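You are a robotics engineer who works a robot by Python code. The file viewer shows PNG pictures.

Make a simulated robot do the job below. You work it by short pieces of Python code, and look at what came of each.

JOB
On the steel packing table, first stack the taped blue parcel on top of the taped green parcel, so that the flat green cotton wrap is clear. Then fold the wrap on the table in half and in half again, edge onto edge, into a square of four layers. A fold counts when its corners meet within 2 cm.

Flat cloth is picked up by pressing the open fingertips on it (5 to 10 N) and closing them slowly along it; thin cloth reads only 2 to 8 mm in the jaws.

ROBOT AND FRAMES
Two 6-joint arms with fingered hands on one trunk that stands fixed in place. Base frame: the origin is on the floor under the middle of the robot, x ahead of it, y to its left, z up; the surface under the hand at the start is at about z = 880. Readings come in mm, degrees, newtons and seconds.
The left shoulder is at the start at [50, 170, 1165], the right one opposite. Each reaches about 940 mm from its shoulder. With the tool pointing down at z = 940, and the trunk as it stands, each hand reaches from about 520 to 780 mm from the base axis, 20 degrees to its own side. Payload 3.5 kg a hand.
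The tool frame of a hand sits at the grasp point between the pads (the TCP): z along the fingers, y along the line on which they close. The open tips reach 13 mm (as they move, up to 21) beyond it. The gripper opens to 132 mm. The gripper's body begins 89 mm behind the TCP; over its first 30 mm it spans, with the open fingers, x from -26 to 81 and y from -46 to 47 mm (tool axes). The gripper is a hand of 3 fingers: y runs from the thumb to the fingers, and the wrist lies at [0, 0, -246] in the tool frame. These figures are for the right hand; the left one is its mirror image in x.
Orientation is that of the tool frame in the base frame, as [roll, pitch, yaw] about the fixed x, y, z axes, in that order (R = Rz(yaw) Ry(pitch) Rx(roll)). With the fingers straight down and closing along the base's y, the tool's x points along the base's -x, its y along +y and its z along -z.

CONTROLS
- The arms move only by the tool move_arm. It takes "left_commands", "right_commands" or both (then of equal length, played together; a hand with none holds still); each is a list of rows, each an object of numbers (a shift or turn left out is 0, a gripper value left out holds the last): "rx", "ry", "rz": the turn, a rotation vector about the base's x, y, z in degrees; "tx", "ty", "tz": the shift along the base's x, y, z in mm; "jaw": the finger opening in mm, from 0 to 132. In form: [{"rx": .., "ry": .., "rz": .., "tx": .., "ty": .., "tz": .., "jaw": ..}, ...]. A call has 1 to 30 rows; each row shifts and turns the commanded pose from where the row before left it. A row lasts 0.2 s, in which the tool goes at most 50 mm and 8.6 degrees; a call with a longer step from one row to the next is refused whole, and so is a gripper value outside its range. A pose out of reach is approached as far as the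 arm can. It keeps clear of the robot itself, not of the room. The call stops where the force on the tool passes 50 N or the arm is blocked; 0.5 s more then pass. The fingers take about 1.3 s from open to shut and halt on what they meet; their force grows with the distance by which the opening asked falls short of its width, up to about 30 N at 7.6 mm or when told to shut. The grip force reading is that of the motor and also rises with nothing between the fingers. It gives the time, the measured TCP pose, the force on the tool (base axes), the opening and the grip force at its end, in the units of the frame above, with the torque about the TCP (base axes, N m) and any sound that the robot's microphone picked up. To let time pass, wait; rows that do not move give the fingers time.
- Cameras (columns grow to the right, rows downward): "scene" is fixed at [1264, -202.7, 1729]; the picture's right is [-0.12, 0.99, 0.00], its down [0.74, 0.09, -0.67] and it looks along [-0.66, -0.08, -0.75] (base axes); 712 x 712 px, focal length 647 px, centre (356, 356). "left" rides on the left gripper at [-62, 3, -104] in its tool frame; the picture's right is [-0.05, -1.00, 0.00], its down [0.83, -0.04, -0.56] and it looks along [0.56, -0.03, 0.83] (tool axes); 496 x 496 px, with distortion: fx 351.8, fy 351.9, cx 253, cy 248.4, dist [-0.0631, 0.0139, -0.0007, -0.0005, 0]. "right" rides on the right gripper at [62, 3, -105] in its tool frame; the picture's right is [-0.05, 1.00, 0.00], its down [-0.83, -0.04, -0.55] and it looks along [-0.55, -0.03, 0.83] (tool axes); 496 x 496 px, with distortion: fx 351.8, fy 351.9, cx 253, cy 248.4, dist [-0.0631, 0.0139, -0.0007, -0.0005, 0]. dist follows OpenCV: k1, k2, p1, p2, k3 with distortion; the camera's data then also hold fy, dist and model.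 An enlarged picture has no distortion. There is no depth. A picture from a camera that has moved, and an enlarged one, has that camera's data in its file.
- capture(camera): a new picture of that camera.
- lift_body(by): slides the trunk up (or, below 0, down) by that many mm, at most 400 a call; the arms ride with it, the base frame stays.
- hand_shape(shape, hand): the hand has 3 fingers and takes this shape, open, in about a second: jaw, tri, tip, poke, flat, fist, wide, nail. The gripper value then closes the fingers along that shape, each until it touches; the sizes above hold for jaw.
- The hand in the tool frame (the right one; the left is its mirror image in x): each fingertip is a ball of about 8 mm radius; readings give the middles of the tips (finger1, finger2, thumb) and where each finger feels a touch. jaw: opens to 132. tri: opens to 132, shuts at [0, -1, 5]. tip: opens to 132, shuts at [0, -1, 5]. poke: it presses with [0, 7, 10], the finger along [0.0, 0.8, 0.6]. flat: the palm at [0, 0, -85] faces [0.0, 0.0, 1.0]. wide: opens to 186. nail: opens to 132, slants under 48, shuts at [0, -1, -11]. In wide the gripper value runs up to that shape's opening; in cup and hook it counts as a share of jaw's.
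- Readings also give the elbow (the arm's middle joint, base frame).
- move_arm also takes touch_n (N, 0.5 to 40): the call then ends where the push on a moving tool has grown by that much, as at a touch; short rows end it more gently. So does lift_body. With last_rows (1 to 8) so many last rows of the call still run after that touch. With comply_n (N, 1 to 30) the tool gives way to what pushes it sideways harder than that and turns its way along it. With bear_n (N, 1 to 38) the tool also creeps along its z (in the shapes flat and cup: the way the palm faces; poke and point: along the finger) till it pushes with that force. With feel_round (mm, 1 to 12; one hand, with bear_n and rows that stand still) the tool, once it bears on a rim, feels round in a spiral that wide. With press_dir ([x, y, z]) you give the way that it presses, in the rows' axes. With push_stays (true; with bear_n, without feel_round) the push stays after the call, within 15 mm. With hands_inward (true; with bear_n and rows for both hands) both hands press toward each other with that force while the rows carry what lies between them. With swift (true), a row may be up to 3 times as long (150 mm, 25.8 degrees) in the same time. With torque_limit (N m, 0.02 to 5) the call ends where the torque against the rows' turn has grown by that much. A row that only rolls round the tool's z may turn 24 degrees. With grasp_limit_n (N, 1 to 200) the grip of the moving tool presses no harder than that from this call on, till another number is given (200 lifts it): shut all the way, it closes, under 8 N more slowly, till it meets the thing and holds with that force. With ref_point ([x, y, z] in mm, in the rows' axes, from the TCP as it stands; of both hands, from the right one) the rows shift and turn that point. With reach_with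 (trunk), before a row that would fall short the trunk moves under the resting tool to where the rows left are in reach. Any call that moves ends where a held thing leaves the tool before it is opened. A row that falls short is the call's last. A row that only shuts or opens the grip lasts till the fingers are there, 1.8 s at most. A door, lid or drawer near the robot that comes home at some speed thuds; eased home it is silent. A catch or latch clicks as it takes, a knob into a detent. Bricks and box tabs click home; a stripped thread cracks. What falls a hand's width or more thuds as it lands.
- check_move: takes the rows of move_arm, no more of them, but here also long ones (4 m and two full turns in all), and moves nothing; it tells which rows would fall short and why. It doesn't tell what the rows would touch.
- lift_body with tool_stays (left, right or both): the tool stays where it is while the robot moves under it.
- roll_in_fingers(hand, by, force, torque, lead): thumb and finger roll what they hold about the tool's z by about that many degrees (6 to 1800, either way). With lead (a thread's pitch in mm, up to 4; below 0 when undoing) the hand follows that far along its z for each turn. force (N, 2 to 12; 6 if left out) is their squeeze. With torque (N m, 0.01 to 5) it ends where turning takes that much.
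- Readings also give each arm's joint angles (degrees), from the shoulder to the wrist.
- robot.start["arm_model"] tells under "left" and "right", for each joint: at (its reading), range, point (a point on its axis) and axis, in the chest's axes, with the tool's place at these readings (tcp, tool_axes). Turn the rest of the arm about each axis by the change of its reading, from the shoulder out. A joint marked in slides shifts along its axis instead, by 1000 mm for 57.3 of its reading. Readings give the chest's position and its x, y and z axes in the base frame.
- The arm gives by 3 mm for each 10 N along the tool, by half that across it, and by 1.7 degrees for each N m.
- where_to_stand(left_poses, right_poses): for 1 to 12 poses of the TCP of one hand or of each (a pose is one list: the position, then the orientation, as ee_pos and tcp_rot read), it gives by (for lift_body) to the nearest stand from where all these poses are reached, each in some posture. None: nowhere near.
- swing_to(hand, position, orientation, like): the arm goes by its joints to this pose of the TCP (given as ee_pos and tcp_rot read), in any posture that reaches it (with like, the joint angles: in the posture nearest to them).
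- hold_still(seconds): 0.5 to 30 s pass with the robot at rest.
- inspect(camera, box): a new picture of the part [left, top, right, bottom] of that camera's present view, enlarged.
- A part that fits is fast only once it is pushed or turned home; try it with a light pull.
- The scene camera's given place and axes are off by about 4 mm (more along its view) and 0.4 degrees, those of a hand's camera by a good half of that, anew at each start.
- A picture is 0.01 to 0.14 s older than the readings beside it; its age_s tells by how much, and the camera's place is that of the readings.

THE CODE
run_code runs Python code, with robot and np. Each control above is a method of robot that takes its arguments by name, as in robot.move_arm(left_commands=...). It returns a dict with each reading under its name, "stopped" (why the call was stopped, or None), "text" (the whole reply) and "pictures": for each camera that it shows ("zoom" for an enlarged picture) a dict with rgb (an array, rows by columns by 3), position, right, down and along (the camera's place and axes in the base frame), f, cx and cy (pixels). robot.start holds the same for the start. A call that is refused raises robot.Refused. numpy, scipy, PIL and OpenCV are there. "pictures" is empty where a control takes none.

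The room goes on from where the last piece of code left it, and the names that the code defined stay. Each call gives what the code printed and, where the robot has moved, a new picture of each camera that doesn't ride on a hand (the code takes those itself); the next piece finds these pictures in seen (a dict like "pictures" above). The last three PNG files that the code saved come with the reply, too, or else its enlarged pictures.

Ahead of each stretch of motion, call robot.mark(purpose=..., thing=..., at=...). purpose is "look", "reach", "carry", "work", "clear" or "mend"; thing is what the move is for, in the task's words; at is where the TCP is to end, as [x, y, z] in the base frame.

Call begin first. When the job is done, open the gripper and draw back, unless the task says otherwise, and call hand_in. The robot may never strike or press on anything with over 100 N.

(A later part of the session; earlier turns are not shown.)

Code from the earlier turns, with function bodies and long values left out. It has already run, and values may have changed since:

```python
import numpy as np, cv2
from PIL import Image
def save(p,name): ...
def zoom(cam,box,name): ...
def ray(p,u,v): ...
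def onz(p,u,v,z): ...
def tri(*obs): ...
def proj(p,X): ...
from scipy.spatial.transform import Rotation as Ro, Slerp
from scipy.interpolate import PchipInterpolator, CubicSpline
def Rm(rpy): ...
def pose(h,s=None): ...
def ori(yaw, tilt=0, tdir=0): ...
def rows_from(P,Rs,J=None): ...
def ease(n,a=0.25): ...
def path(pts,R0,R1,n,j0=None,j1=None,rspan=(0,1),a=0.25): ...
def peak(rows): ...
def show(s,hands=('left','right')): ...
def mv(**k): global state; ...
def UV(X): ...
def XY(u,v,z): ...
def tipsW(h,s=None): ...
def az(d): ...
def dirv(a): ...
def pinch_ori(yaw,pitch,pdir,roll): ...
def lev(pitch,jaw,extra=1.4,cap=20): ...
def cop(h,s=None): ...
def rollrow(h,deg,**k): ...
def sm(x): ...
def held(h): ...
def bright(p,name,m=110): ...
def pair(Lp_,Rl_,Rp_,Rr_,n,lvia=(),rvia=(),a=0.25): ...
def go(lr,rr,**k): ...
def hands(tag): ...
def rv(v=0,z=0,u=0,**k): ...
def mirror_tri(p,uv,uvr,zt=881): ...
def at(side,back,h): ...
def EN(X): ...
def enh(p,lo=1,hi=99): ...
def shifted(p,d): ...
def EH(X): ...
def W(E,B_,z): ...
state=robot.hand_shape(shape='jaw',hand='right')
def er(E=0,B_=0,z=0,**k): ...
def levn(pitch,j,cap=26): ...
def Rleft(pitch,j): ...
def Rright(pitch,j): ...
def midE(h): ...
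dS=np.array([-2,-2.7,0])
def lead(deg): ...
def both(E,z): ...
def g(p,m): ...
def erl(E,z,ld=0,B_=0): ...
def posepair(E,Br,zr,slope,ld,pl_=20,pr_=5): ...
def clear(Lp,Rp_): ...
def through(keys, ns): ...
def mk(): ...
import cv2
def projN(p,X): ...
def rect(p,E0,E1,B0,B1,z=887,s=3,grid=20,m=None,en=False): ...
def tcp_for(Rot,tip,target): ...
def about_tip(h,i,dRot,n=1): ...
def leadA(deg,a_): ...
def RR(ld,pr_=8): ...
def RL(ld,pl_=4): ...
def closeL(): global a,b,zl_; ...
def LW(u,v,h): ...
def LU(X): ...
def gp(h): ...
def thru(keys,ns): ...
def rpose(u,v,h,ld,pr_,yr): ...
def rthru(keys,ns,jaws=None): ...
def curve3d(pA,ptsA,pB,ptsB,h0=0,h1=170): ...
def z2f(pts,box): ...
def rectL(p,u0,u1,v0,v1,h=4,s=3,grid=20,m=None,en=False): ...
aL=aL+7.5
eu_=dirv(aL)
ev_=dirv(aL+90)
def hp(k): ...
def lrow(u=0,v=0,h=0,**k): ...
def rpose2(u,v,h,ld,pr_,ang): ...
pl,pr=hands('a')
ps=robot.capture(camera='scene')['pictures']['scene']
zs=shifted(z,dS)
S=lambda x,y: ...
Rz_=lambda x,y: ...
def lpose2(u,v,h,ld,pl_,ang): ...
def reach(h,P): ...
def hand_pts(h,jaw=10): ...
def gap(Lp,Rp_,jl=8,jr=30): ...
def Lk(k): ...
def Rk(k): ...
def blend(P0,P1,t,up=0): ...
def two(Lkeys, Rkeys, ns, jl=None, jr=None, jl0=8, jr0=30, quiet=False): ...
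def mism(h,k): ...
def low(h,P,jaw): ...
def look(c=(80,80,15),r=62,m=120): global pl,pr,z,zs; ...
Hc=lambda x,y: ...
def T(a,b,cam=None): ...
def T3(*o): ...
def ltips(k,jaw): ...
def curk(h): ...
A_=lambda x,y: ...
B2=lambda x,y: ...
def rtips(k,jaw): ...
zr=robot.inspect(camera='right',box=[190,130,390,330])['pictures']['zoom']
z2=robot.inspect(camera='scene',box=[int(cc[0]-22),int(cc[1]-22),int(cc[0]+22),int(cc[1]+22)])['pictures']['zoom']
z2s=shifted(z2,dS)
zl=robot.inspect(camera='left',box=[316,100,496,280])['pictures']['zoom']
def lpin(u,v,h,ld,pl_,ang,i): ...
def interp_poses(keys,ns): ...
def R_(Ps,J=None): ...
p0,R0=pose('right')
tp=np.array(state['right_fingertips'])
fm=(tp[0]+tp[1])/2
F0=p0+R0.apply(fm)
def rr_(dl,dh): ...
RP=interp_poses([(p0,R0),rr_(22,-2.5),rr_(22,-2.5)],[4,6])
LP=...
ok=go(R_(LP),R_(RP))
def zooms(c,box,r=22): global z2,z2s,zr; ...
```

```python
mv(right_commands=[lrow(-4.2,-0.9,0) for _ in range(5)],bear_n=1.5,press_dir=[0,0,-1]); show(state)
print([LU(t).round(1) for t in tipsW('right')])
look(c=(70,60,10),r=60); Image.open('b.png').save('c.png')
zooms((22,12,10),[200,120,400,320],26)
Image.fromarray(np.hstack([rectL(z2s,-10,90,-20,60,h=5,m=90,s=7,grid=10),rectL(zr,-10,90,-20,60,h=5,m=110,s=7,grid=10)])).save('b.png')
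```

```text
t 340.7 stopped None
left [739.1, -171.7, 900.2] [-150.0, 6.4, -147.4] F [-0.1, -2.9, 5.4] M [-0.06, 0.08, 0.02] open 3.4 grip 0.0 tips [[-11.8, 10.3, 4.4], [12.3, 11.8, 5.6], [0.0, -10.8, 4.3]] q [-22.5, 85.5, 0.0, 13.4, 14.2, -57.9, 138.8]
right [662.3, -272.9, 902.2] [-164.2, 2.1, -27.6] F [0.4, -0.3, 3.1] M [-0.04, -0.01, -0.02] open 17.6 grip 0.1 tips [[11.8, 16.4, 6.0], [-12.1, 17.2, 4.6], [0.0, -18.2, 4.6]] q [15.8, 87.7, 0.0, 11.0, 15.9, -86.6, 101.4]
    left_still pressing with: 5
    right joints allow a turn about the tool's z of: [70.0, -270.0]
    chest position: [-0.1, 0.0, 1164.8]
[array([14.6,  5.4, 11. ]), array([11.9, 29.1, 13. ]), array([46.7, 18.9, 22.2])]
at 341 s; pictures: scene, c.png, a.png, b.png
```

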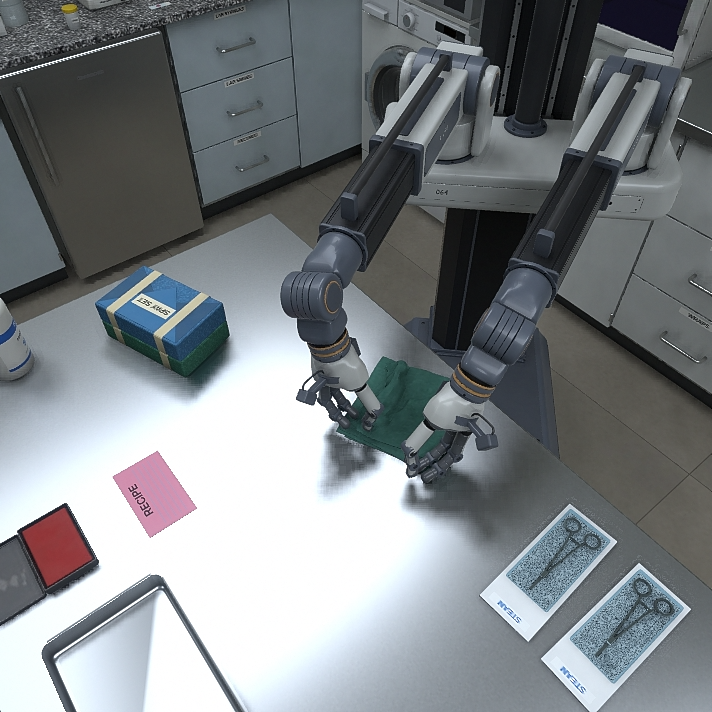

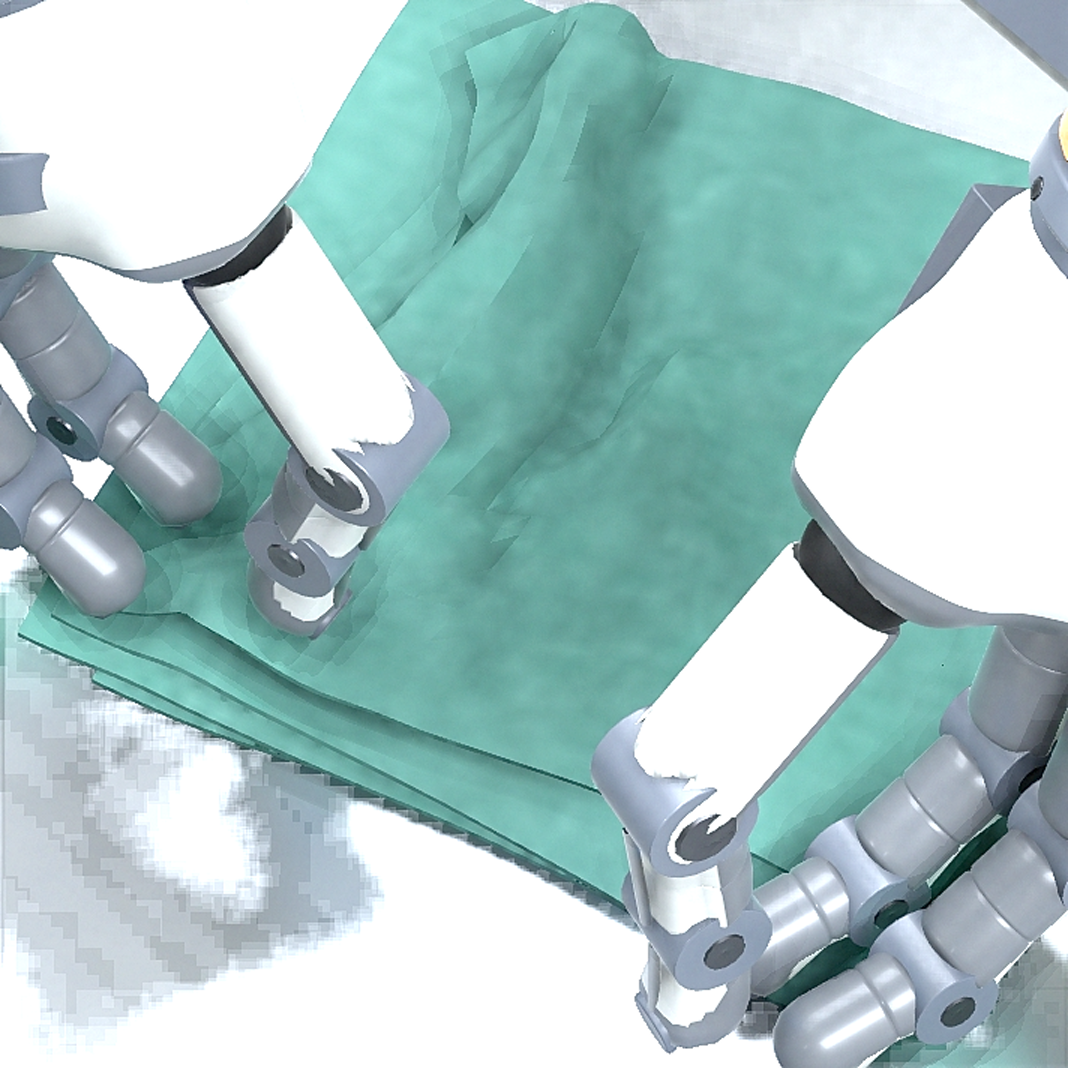

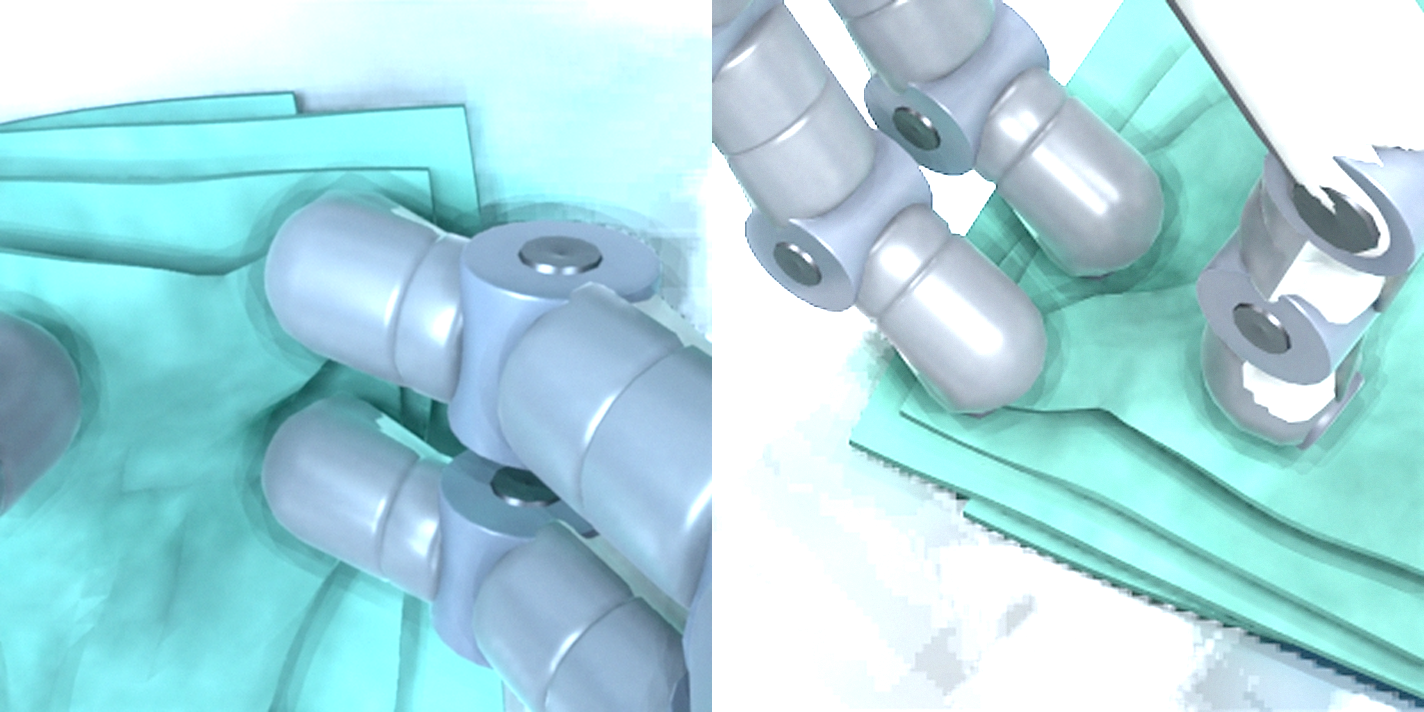

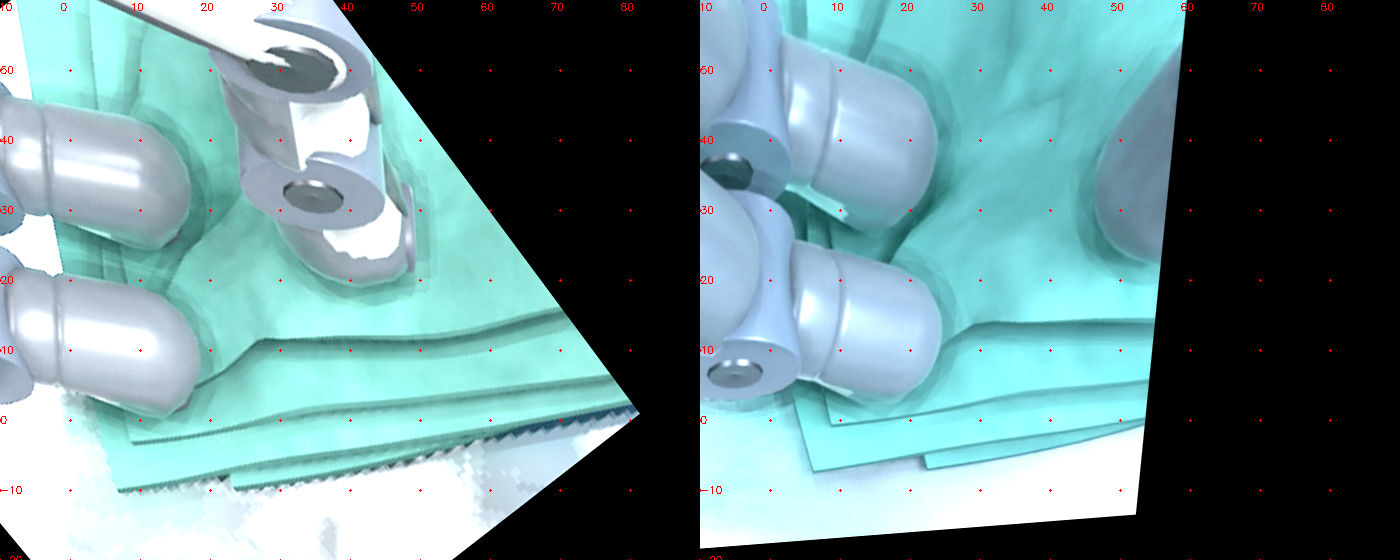

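```python
kl=curk('left'); kr=curk('right'); print(kl,kr)
up=lambda k,d:(k[0],k[1],k[2]+d,*k[3:])
kL8=(150,95,62,-24,8,25); kR10=(20,36,62,18,4,3)
lr,rr=two([kl,up(kl,7),(kl[0]+2,kl[1]+8,kl[2]+36,-29,8,55),kL8],[kr,up(kr,7),(kr[0]-2,kr[1]+4,kr[2]+30,17,3,3),kR10],[2,2,4],jr=[None]*4+[6]*4,jl0=4,jr0=18)
robot.mark(purpose='reach',thing='crease corner of the green cotton wrap',at=[float(x) for x in Rk(kR10)[0]])
ok=go(lr,rr); print(ok,state['stopped']); show(state)
look(c=(70,80,10),r=76)
```

```text
(np.float64(159.4), np.float64(0.9), np.float64(18.6), np.float64(-29.8), np.float64(7.4), np.float64(60.2)) (np.float64(27.8), np.float64(17.8), np.float64(18.5), np.float64(15.8), np.float64(2.2), np.float64(3.1))
clear 251 gap (47, (0, -51, -47), (0, -54, -47)) reach 655 613
Traceback (most recent call last):
  File "code203", line 6, in <module>
    ok=go(lr,rr); print(ok,state['stopped']); show(state)
  File "code39", line 8, in go
    mv(left_commands=lr,right_commands=rr,**k); return True
    ~~^^^^^^^^^^^^^^^^^^^^^^^^^^^^^^^^^^^^^^^^
  File "code5", line 38, in mv
    state=robot.move_arm(**k); return state
Refused: row 8 steps farther than a row can; nothing moved
at 341 s; pictures: scene
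```

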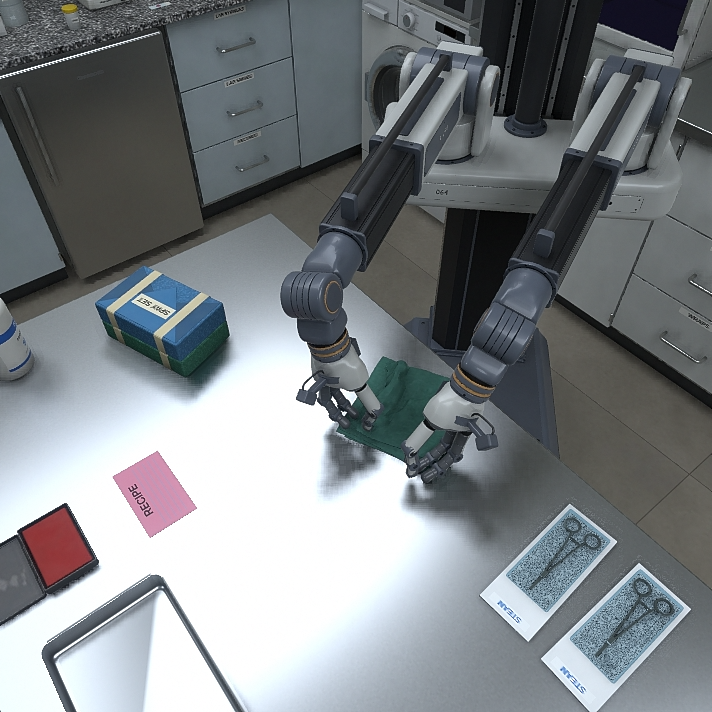

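```python
lr,rr=two([kl,up(kl,7),(kl[0]+2,kl[1]+8,kl[2]+36,-29,8,55),kL8],[kr,up(kr,7),(kr[0]-2,kr[1]+4,kr[2]+30,17,3,3),kR10],[2,2,6],jr=[None]*4+[6]*6,jl0=4,jr0=18)
ok=go(lr,rr); print(ok,state['stopped']); show(state)
look(c=(70,80,10),r=76)
```

```text
clear 251 gap (47, (0, -51, -47), (0, -54, -47)) reach 655 613
True None
t 343.2 stopped None
left [653.7, -127.2, 941.3] [-155.5, 7.8, 177.2] F [0.0, -0.1, -0.5] M [0.01, 0.04, -0.01] open 3.0 grip 0.0 tips [[-11.8, 10.3, 4.4], [12.5, 10.3, 5.9], [0.0, -10.8, 4.3]] q [-18.5, 90.0, 0.0, 10.8, 22.2, -76.7, 101.4]
right [642.3, -270.8, 944.4] [-161.9, 3.9, -27.1] F [0.2, -1.3, 0.0] M [0.01, -0.02, -0.01] open 6.6 grip 0.1 tips [[11.7, 9.5, 5.0], [-12.0, 11.6, 5.4], [0.0, -12.6, 4.2]] q [17.0, 91.5, 0.0, 10.2, 18.3, -91.9, 101.2]
    left joints allow a turn about the tool's z of: [270.0, -70.0]
    right joints allow a turn about the tool's z of: [70.0, -270.0]
    chest position: [1.6, 0.0, 1163.8]
at 343 s; pictures: scene, b.png, a.png
```

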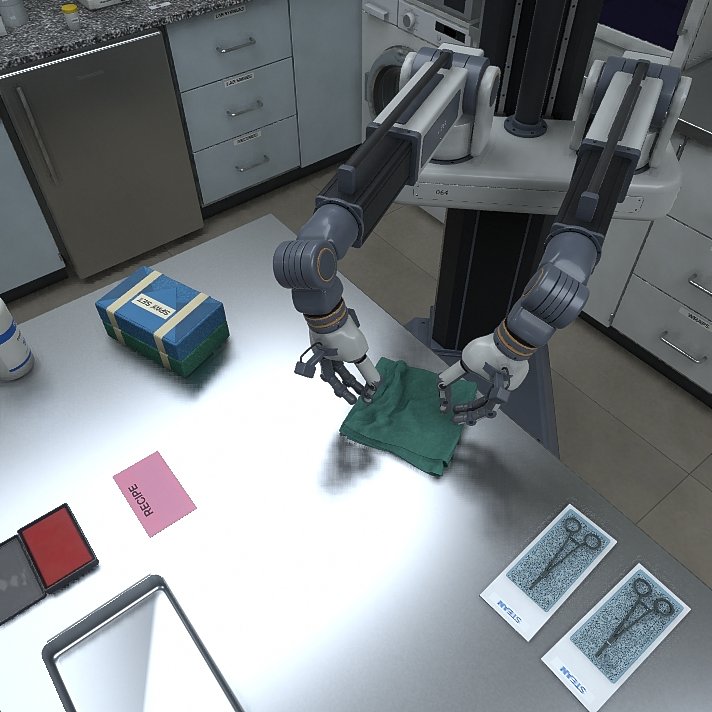

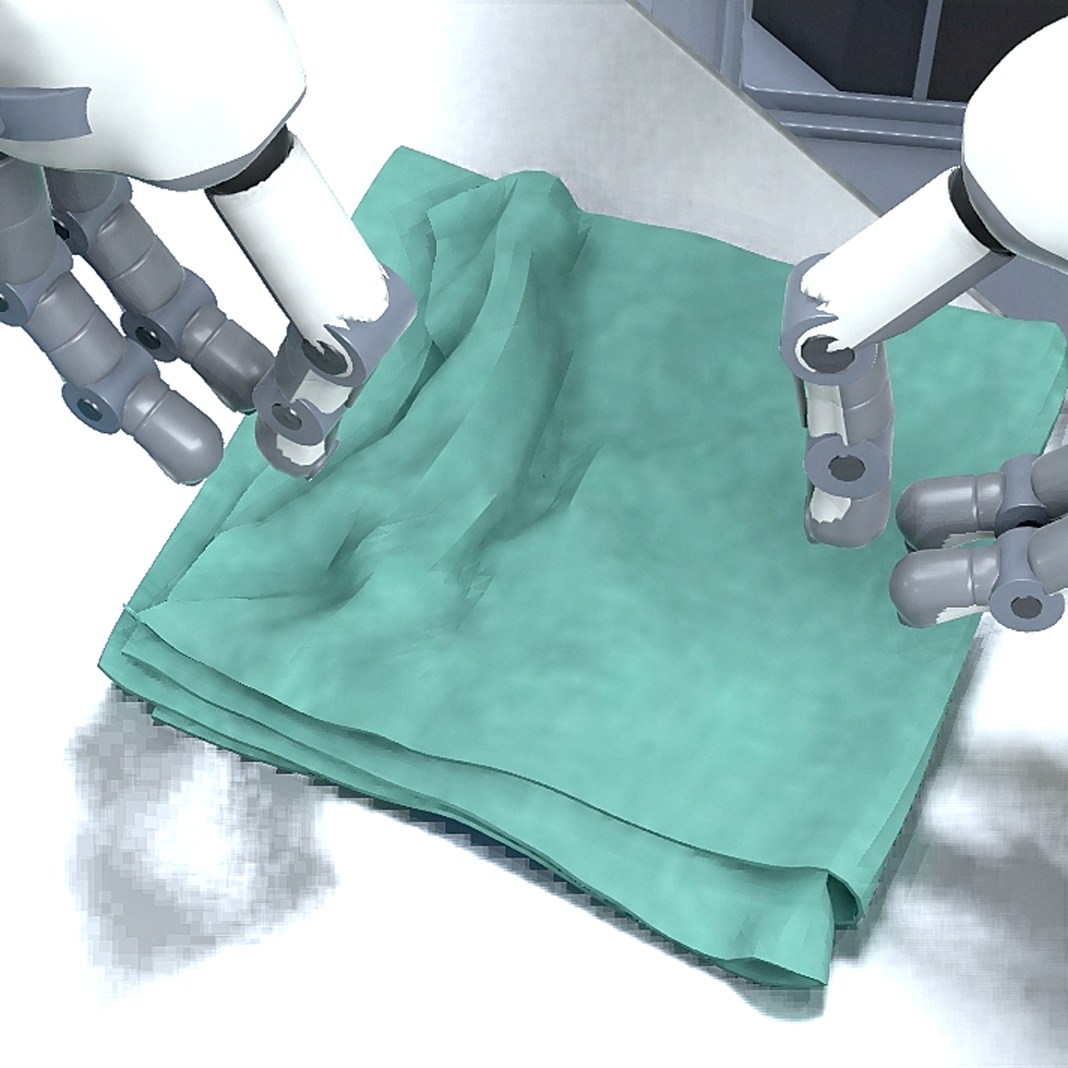

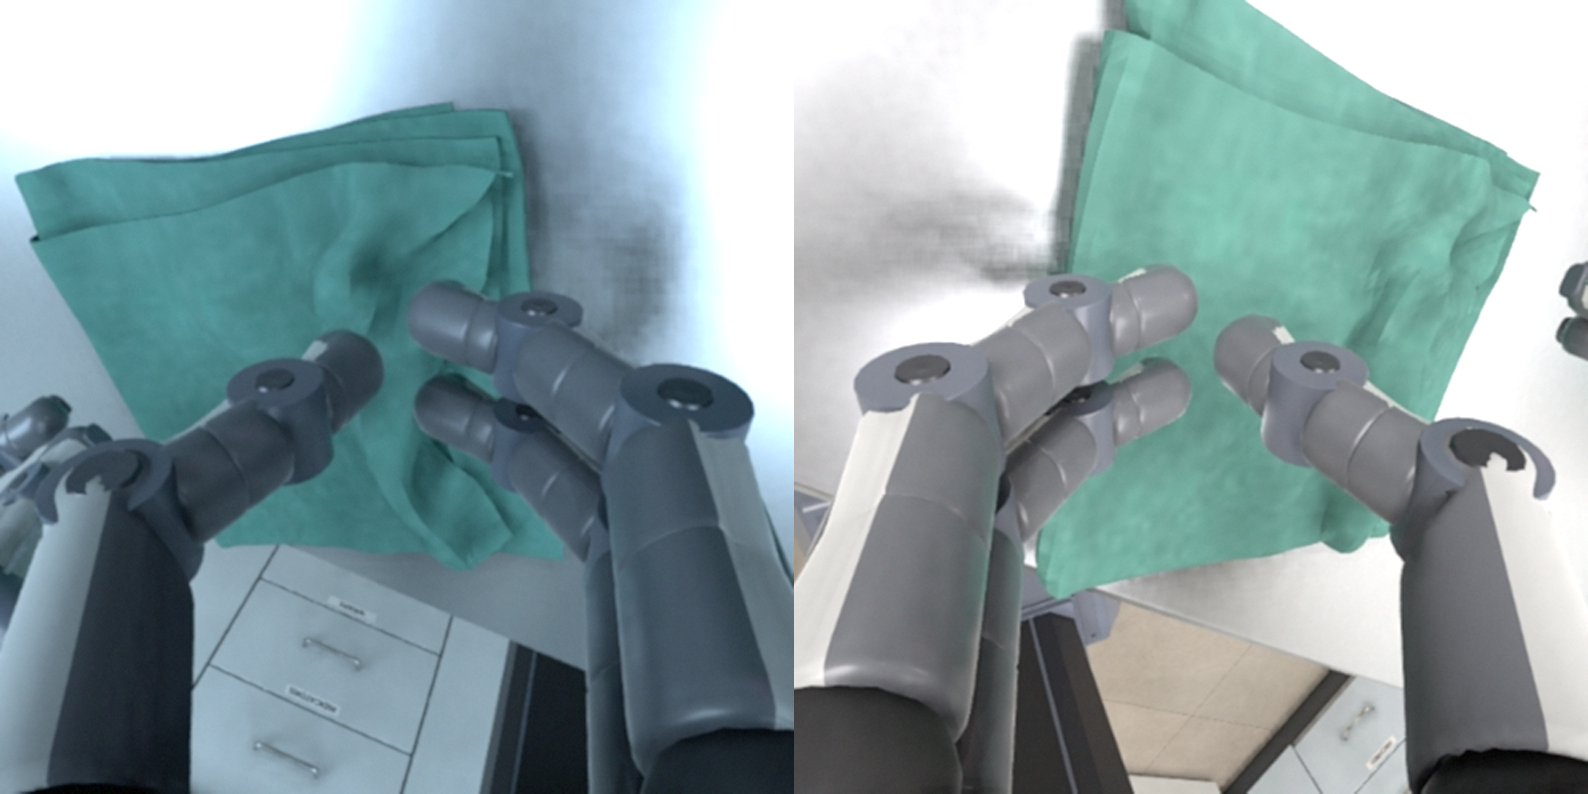

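```python
def zcorner(c,r=16,rr_=35,rl=30):
    global zr,zl,z2,z2s
    X=LW(*c); out=[]
    cc=proj(shifted(ps,dS),X); z2=robot.inspect(camera='scene',box=[int(cc[0]-r),int(cc[1]-r),int(cc[0]+r),int(cc[1]+r)])['pictures']['zoom']; z2s=shifted(z2,dS); out.append(cv2.resize(g(z2,120),(600,600),interpolation=cv2.INTER_CUBIC))
    res={}
    for nm,p_,q in (('right',pr,rr_),('left',pl,rl)):
        cc=np.clip(proj(p_,X),q,496-q); res[nm]=robot.inspect(camera=nm,box=[int(cc[0]-q),int(cc[1]-q),int(cc[0]-q)+2*q,int(cc[1]-q)+2*q])['pictures']['zoom']
        out.append(cv2.resize(g(res[nm],170),(600,600),interpolation=cv2.INTER_CUBIC))
    zr,zl=res['right'],res['left']; return np.hstack(out),(z2s,zr,zl)
def TZ(cams,*pts):
    obs=[]
    for i,(p_,uv) in enumerate(zip(cams,pts)):
        if uv is None: continue
        s_=p_['rgb'].shape[0]/600; obs.append((p_,(uv[0]-600*i+.5)*s_-.5,(uv[1]+.5)*s_-.5))
    X,e=tri(*obs); return LU(X).round(1),e
im1,cams1=zcorner((15,0,8),14,42,36); Image.fromarray(im1).save('a.png')
im2,cams2=zcorner((0,160,10),24,48,60); Image.fromarray(im2).save('b.png')
```

```text
at 343 s; pictures: a.png, b.png
```

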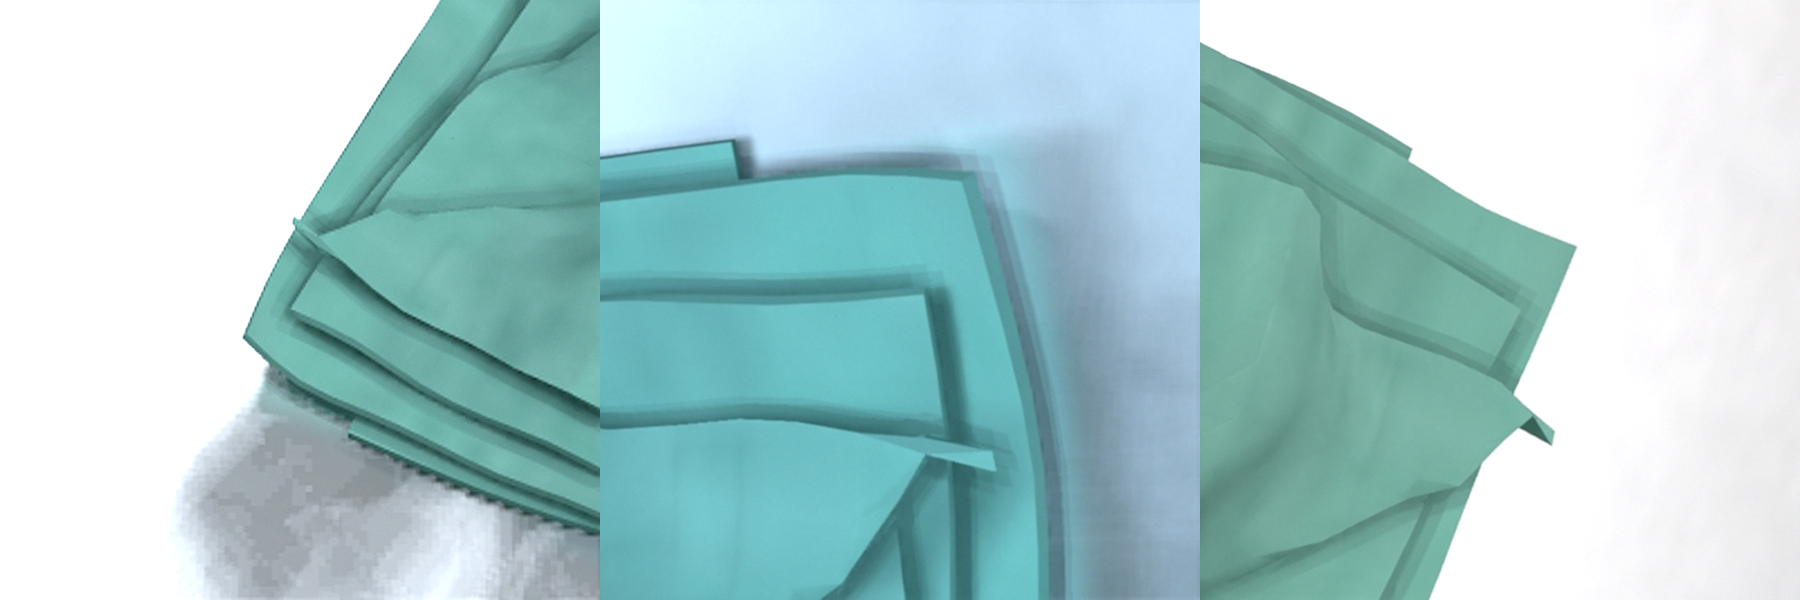

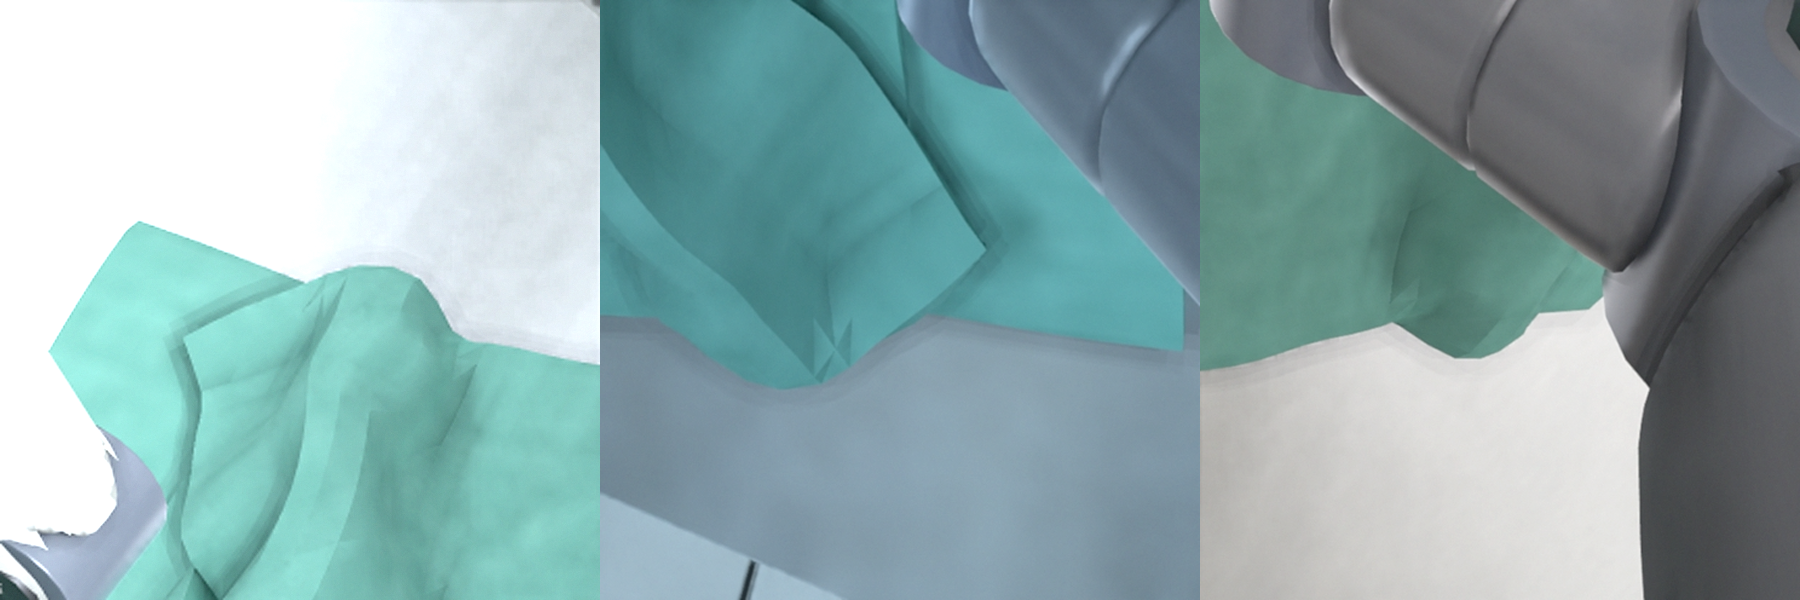

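```python
C={}
C['N']=TZ(cams1,(349,436),(735,140),(1412,150))
C['R']=TZ(cams1,(244,337),(964,180),(1576,247))
C['F']=TZ(cams1,(292,311),(924,294),(1520,311))
C['L']=TZ(cams1,(294,221),(995,465),(1553,439))
C['cF']=TZ(cams2,(184,338),(986,247),None); C['cR']=TZ(cams2,(138,223),(1182,348),None)
def report(C):
    for k,v in C.items(): print(k,v)
    import itertools
    print({a+b:round(float(np.linalg.norm(C[a][0]-C[b][0])),1) for a,b in itertools.combinations([k for k in 'NRFL' if k in C],2)})
    if 'cF' in C: print('cF-cR',np.linalg.norm(C['cF'][0]-C['cR'][0]).round(1))
report(C)
print('M outer',T((858,915),(33,240)),'M inner',T((826,982),(17,175)))
Image.fromarray(rectL(zs,-40,200,-30,210,h=5,m=120,s=4)).save('a.png')
```

```text
N (array([26.6, -7.4,  1.9]), [0.8, 0.4, 0.7])
R (array([11.5, -7.5,  8.4]), [0.9, 0.6, 0.5])
F (array([13.3, -1.2,  8.3]), [0.7, 0.4, 0.5])
L (array([ 7.6,  6.4, 13. ]), [0.7, 0.5, 0.3])
cF (array([ -7.8, 143. ,  13.5]), [0.4, 0.4])
cR (array([-29.9, 162.8,   4.5]), [0.6, 0.6])
{'NR': 16.4, 'NF': 16.0, 'NL': 26.0, 'RF': 6.6, 'RL': 15.2, 'FL': 10.6}
cF-cR 31.0
M outer (array([182.3,  41.8,  12.5]), [2.6, 2.6]) M inner (array([185. ,  22.6,   8. ]), [0.6, 0.6])
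at 343 s; pictures: a.png
```

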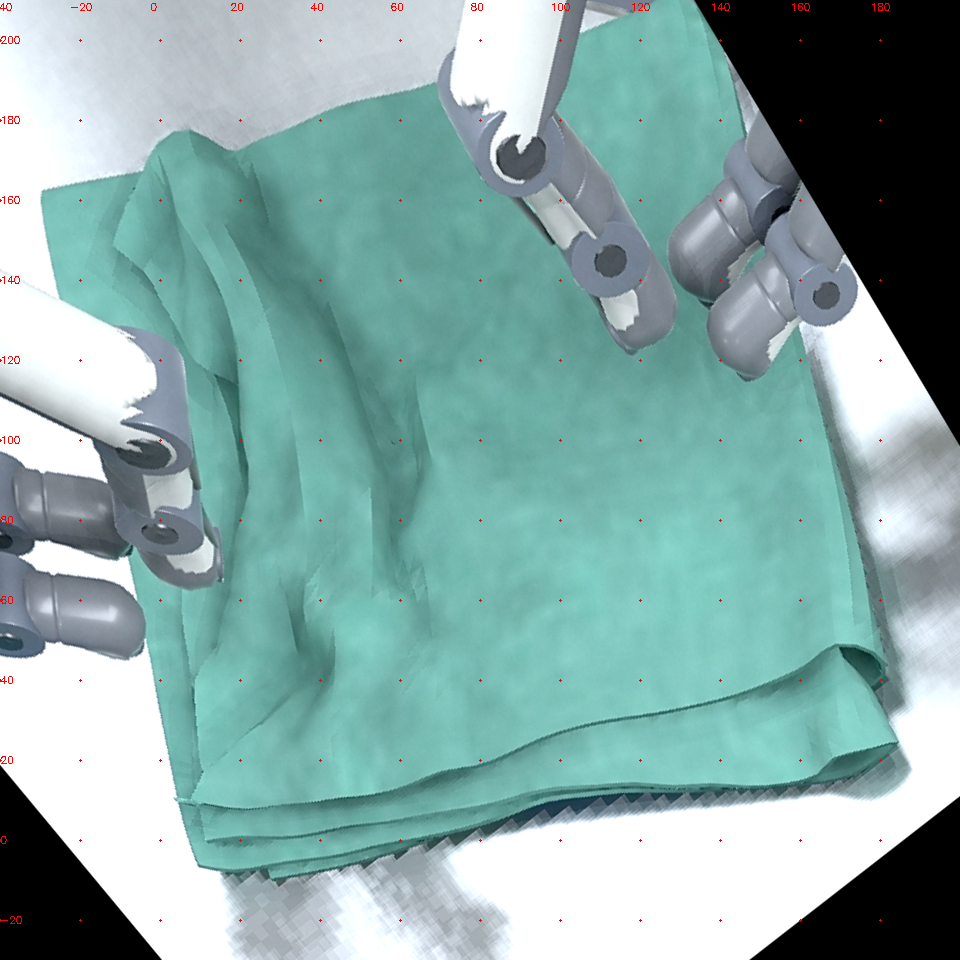

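```python
print('parcels',onz(shifted(ps,dS),195,345,960).round(),onz(shifted(ps,dS),228,322,960).round(), LU(onz(shifted(ps,dS),228,322,960)).round())
kr=curk('right'); kR11=(10,152,50,0,42,-58)
P=Rk(kR11); print(LU(P[0]+P[1].apply([62,3,-105])).round(),LU(P[0]+P[1].apply([0,0,-246])).round(),low('right',P,6))
lr,rr=two(None,[kr,(12,98,62,10,22,-28),kR11],[6,6],jl0=4,jr0=6)
print(max(np.linalg.norm([r['rx'],r['ry'],r['rz']]) for r in rr))
print(robot.check_move(right_commands=rr)['text'])
```

```text
parcels [ 585. -546.  960.] [ 528. -506.  960.] [-241.   12.   80.]
[-91.  91.  89.] [-131.   63.  235.] (33.2, [12.0, 11.0, 4.0])
clear 307 gap (58, (0, -51, -47), (0, -51, -47)) reach 610 598
6.259954748729409
every row is in reach
right fingertips at the last pose, as now bent (base frame): [[530.0, -226.0, 922.0], [529.0, -208.0, 938.0], [552.0, -217.0, 930.0]]
at 343 s; pictures: scene
```

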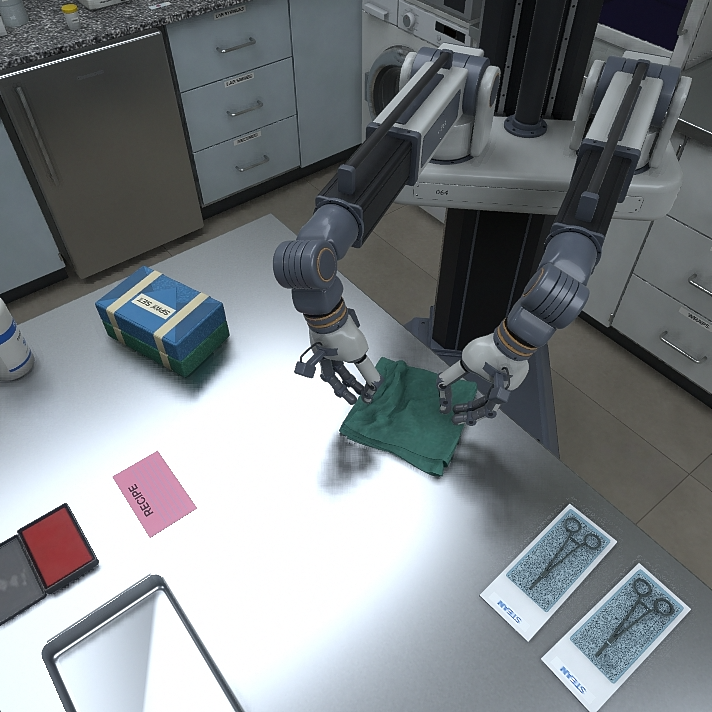

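```python
kR11=(8,156,51,0,49,-58)
lr,rr=two(None,[kr,(12,98,62,10,25,-28),kR11],[6,6],jl0=4,jr0=6)
robot.mark(purpose='look',thing='crease corner of the green cotton wrap',at=[float(x) for x in Rk(kR11)[0]])
ok=go(lr,rr); print(ok,state['stopped']); show(state,['right'])
look(c=(20,130,10),r=50)
cc=proj(pr,LW(-5,140,10)); print(cc)
zr=robot.inspect(camera='right',box=[int(cc[0]-90),int(cc[1]-90),int(cc[0]-90)+180,int(cc[1]-90)+180])['pictures']['zoom']
Image.fromarray(cv2.resize(g(zr,150),(1000,1000),interpolation=cv2.INTER_CUBIC)).save('c.png')
```

```text
clear 308 gap (59, (0, -51, -47), (0, -51, -47)) reach 610 598
True None
t 346.0 stopped None
right [535.5, -220.3, 936.2] [179.9, 49.0, -89.6] F [-0.6, 0.7, 0.3] M [0.03, 0.0, 0.0] open 6.6 grip 0.2 tips [[11.7, 9.5, 5.0], [-12.0, 11.6, 5.4], [0.0, -12.6, 4.2]] q [25.9, 82.9, 0.0, 7.1, 44.4, -104.5, 156.8]
    left joints allow a turn about the tool's z of: [270.0, -70.0]
    right joints allow a turn about the tool's z of: [10.0, -320.0]
    chest position: [1.3, -0.1, 1163.9]
[225.4  83.5]
Traceback (most recent call last):
  File "code208", line 7, in <module>
    zr=robot.inspect(camera='right',box=[int(cc[0]-90),int(cc[1]-90),int(cc[0]-90)+180,int(cc[1]-90)+180])['pictures']['zoom']
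       ~~~~~~~~~~~~~^^^^^^^^^^^^^^^^^^^^^^^^^^^^^^^^^^^^^^^^^^^^^^^^^^^^^^^^^^^^^^^^^^^^^^^^^^^^^^^^^^^^^^
Refused: -6 is not a number from 0 to 496
at 346 s; pictures: scene, b.png, a.png
```

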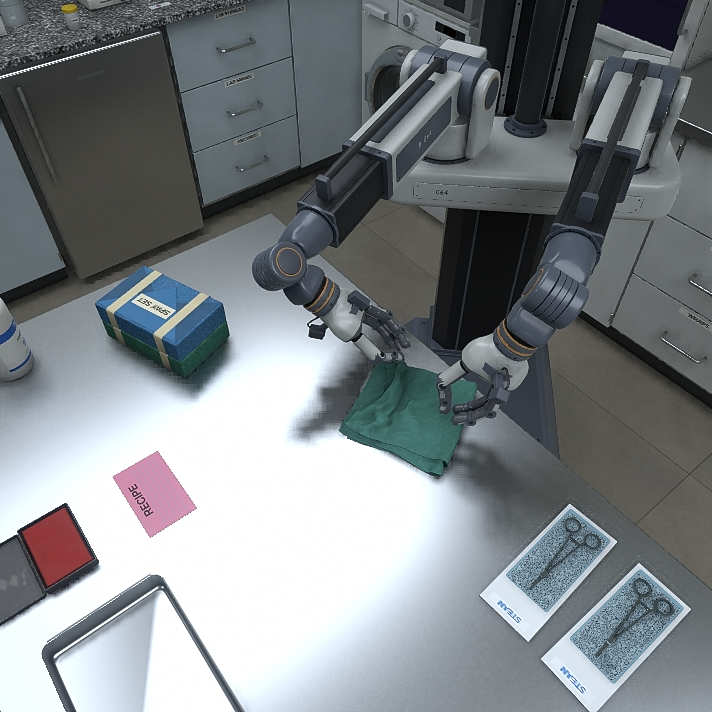

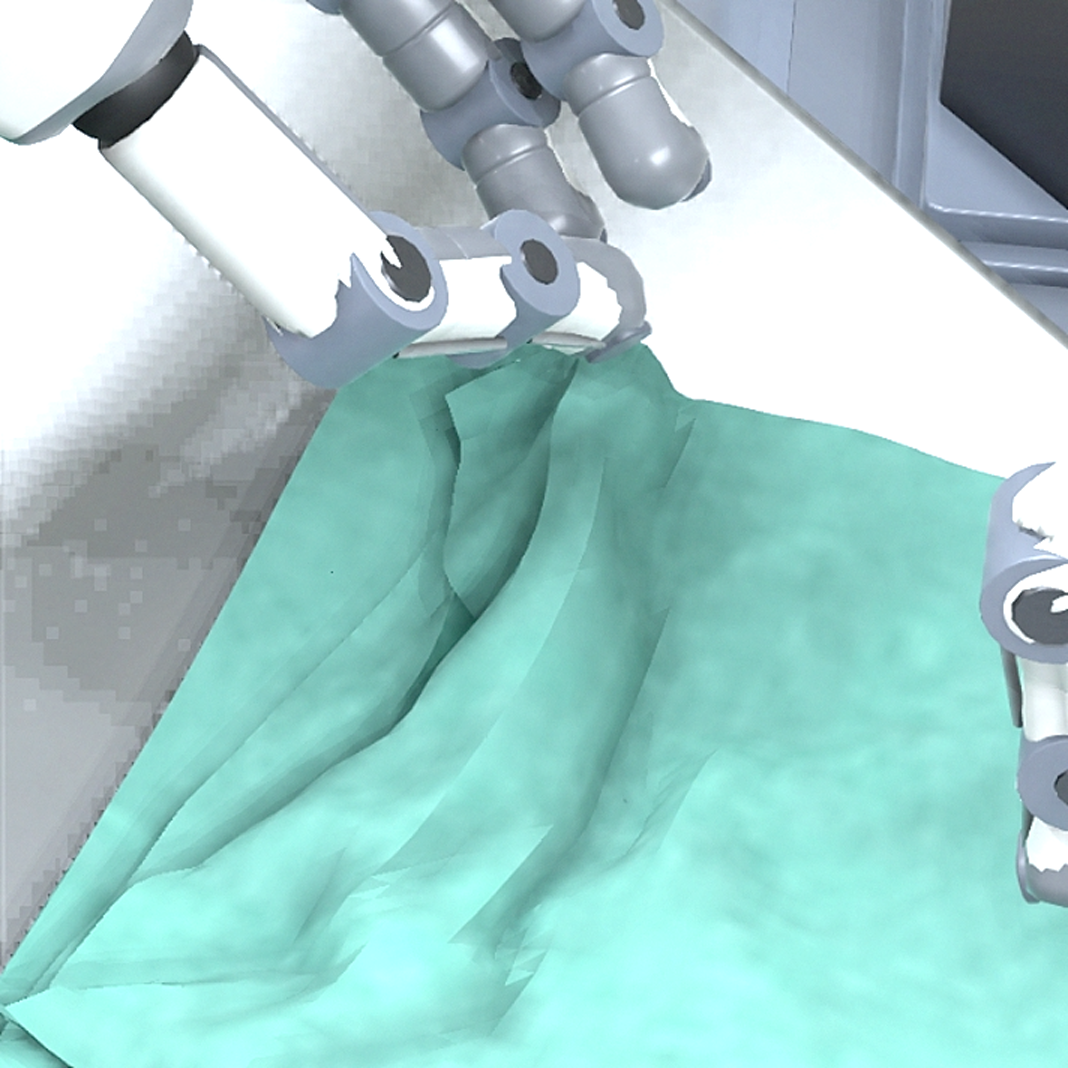

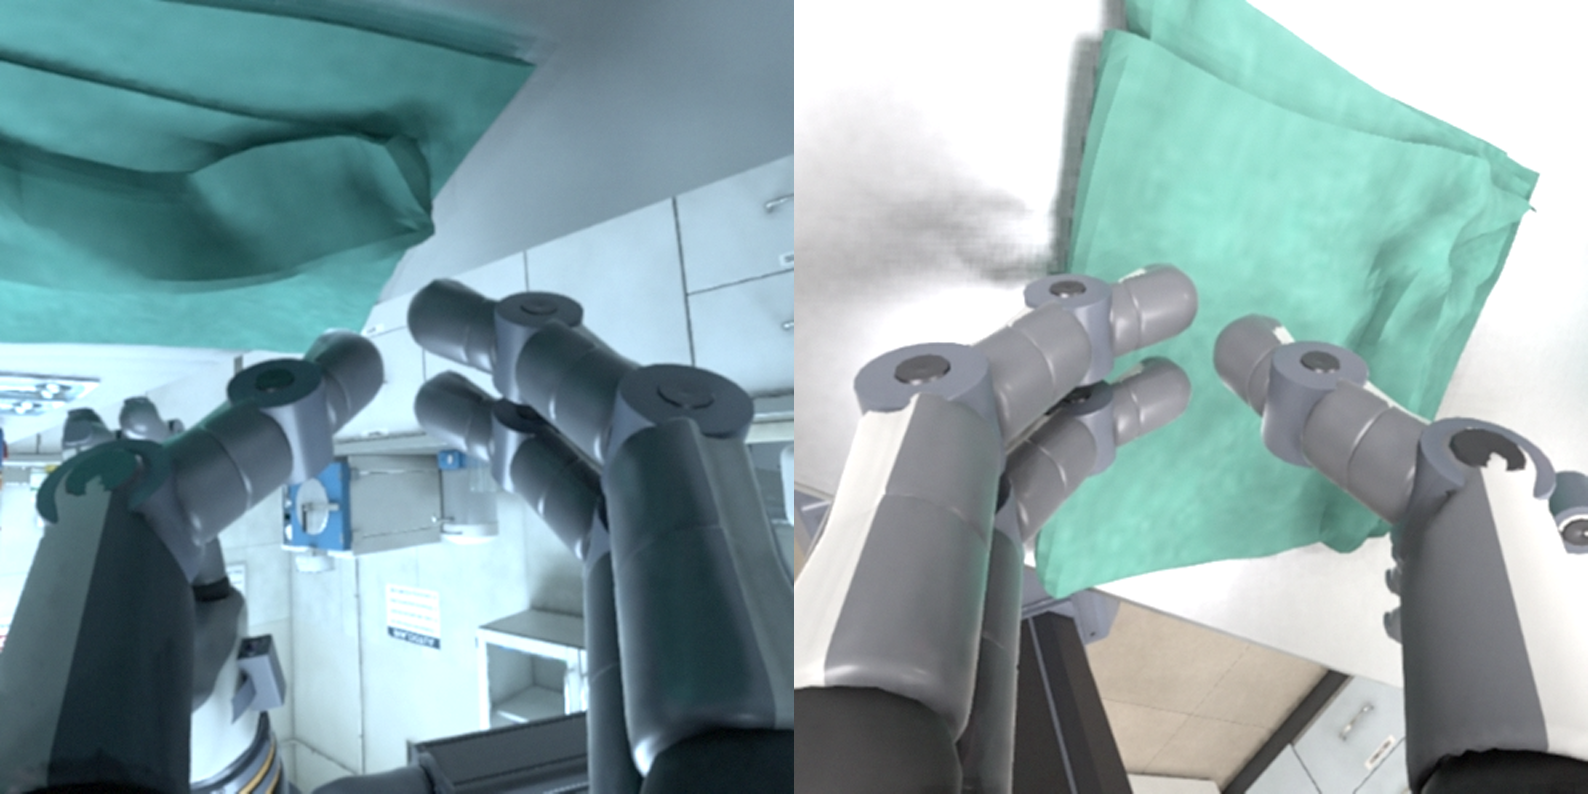

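```python
zr=robot.inspect(camera='right',box=[160,30,300,170])['pictures']['zoom']
Image.fromarray(cv2.resize(g(zr,130),(1000,1000),interpolation=cv2.INTER_CUBIC)[::-1,::-1]).save('a.png')
zr2=robot.inspect(camera='right',box=[0,0,220,220])['pictures']['zoom']
Image.fromarray(cv2.resize(enh(zr2),(1000,1000),interpolation=cv2.INTER_CUBIC)[::-1,::-1]).save('b.png')
Image.fromarray(cv2.resize(enh(zr),(1000,1000),interpolation=cv2.INTER_CUBIC)[::-1,::-1]).save('c.png')
```

```text
at 346 s; pictures: a.png, b.png, c.png
```

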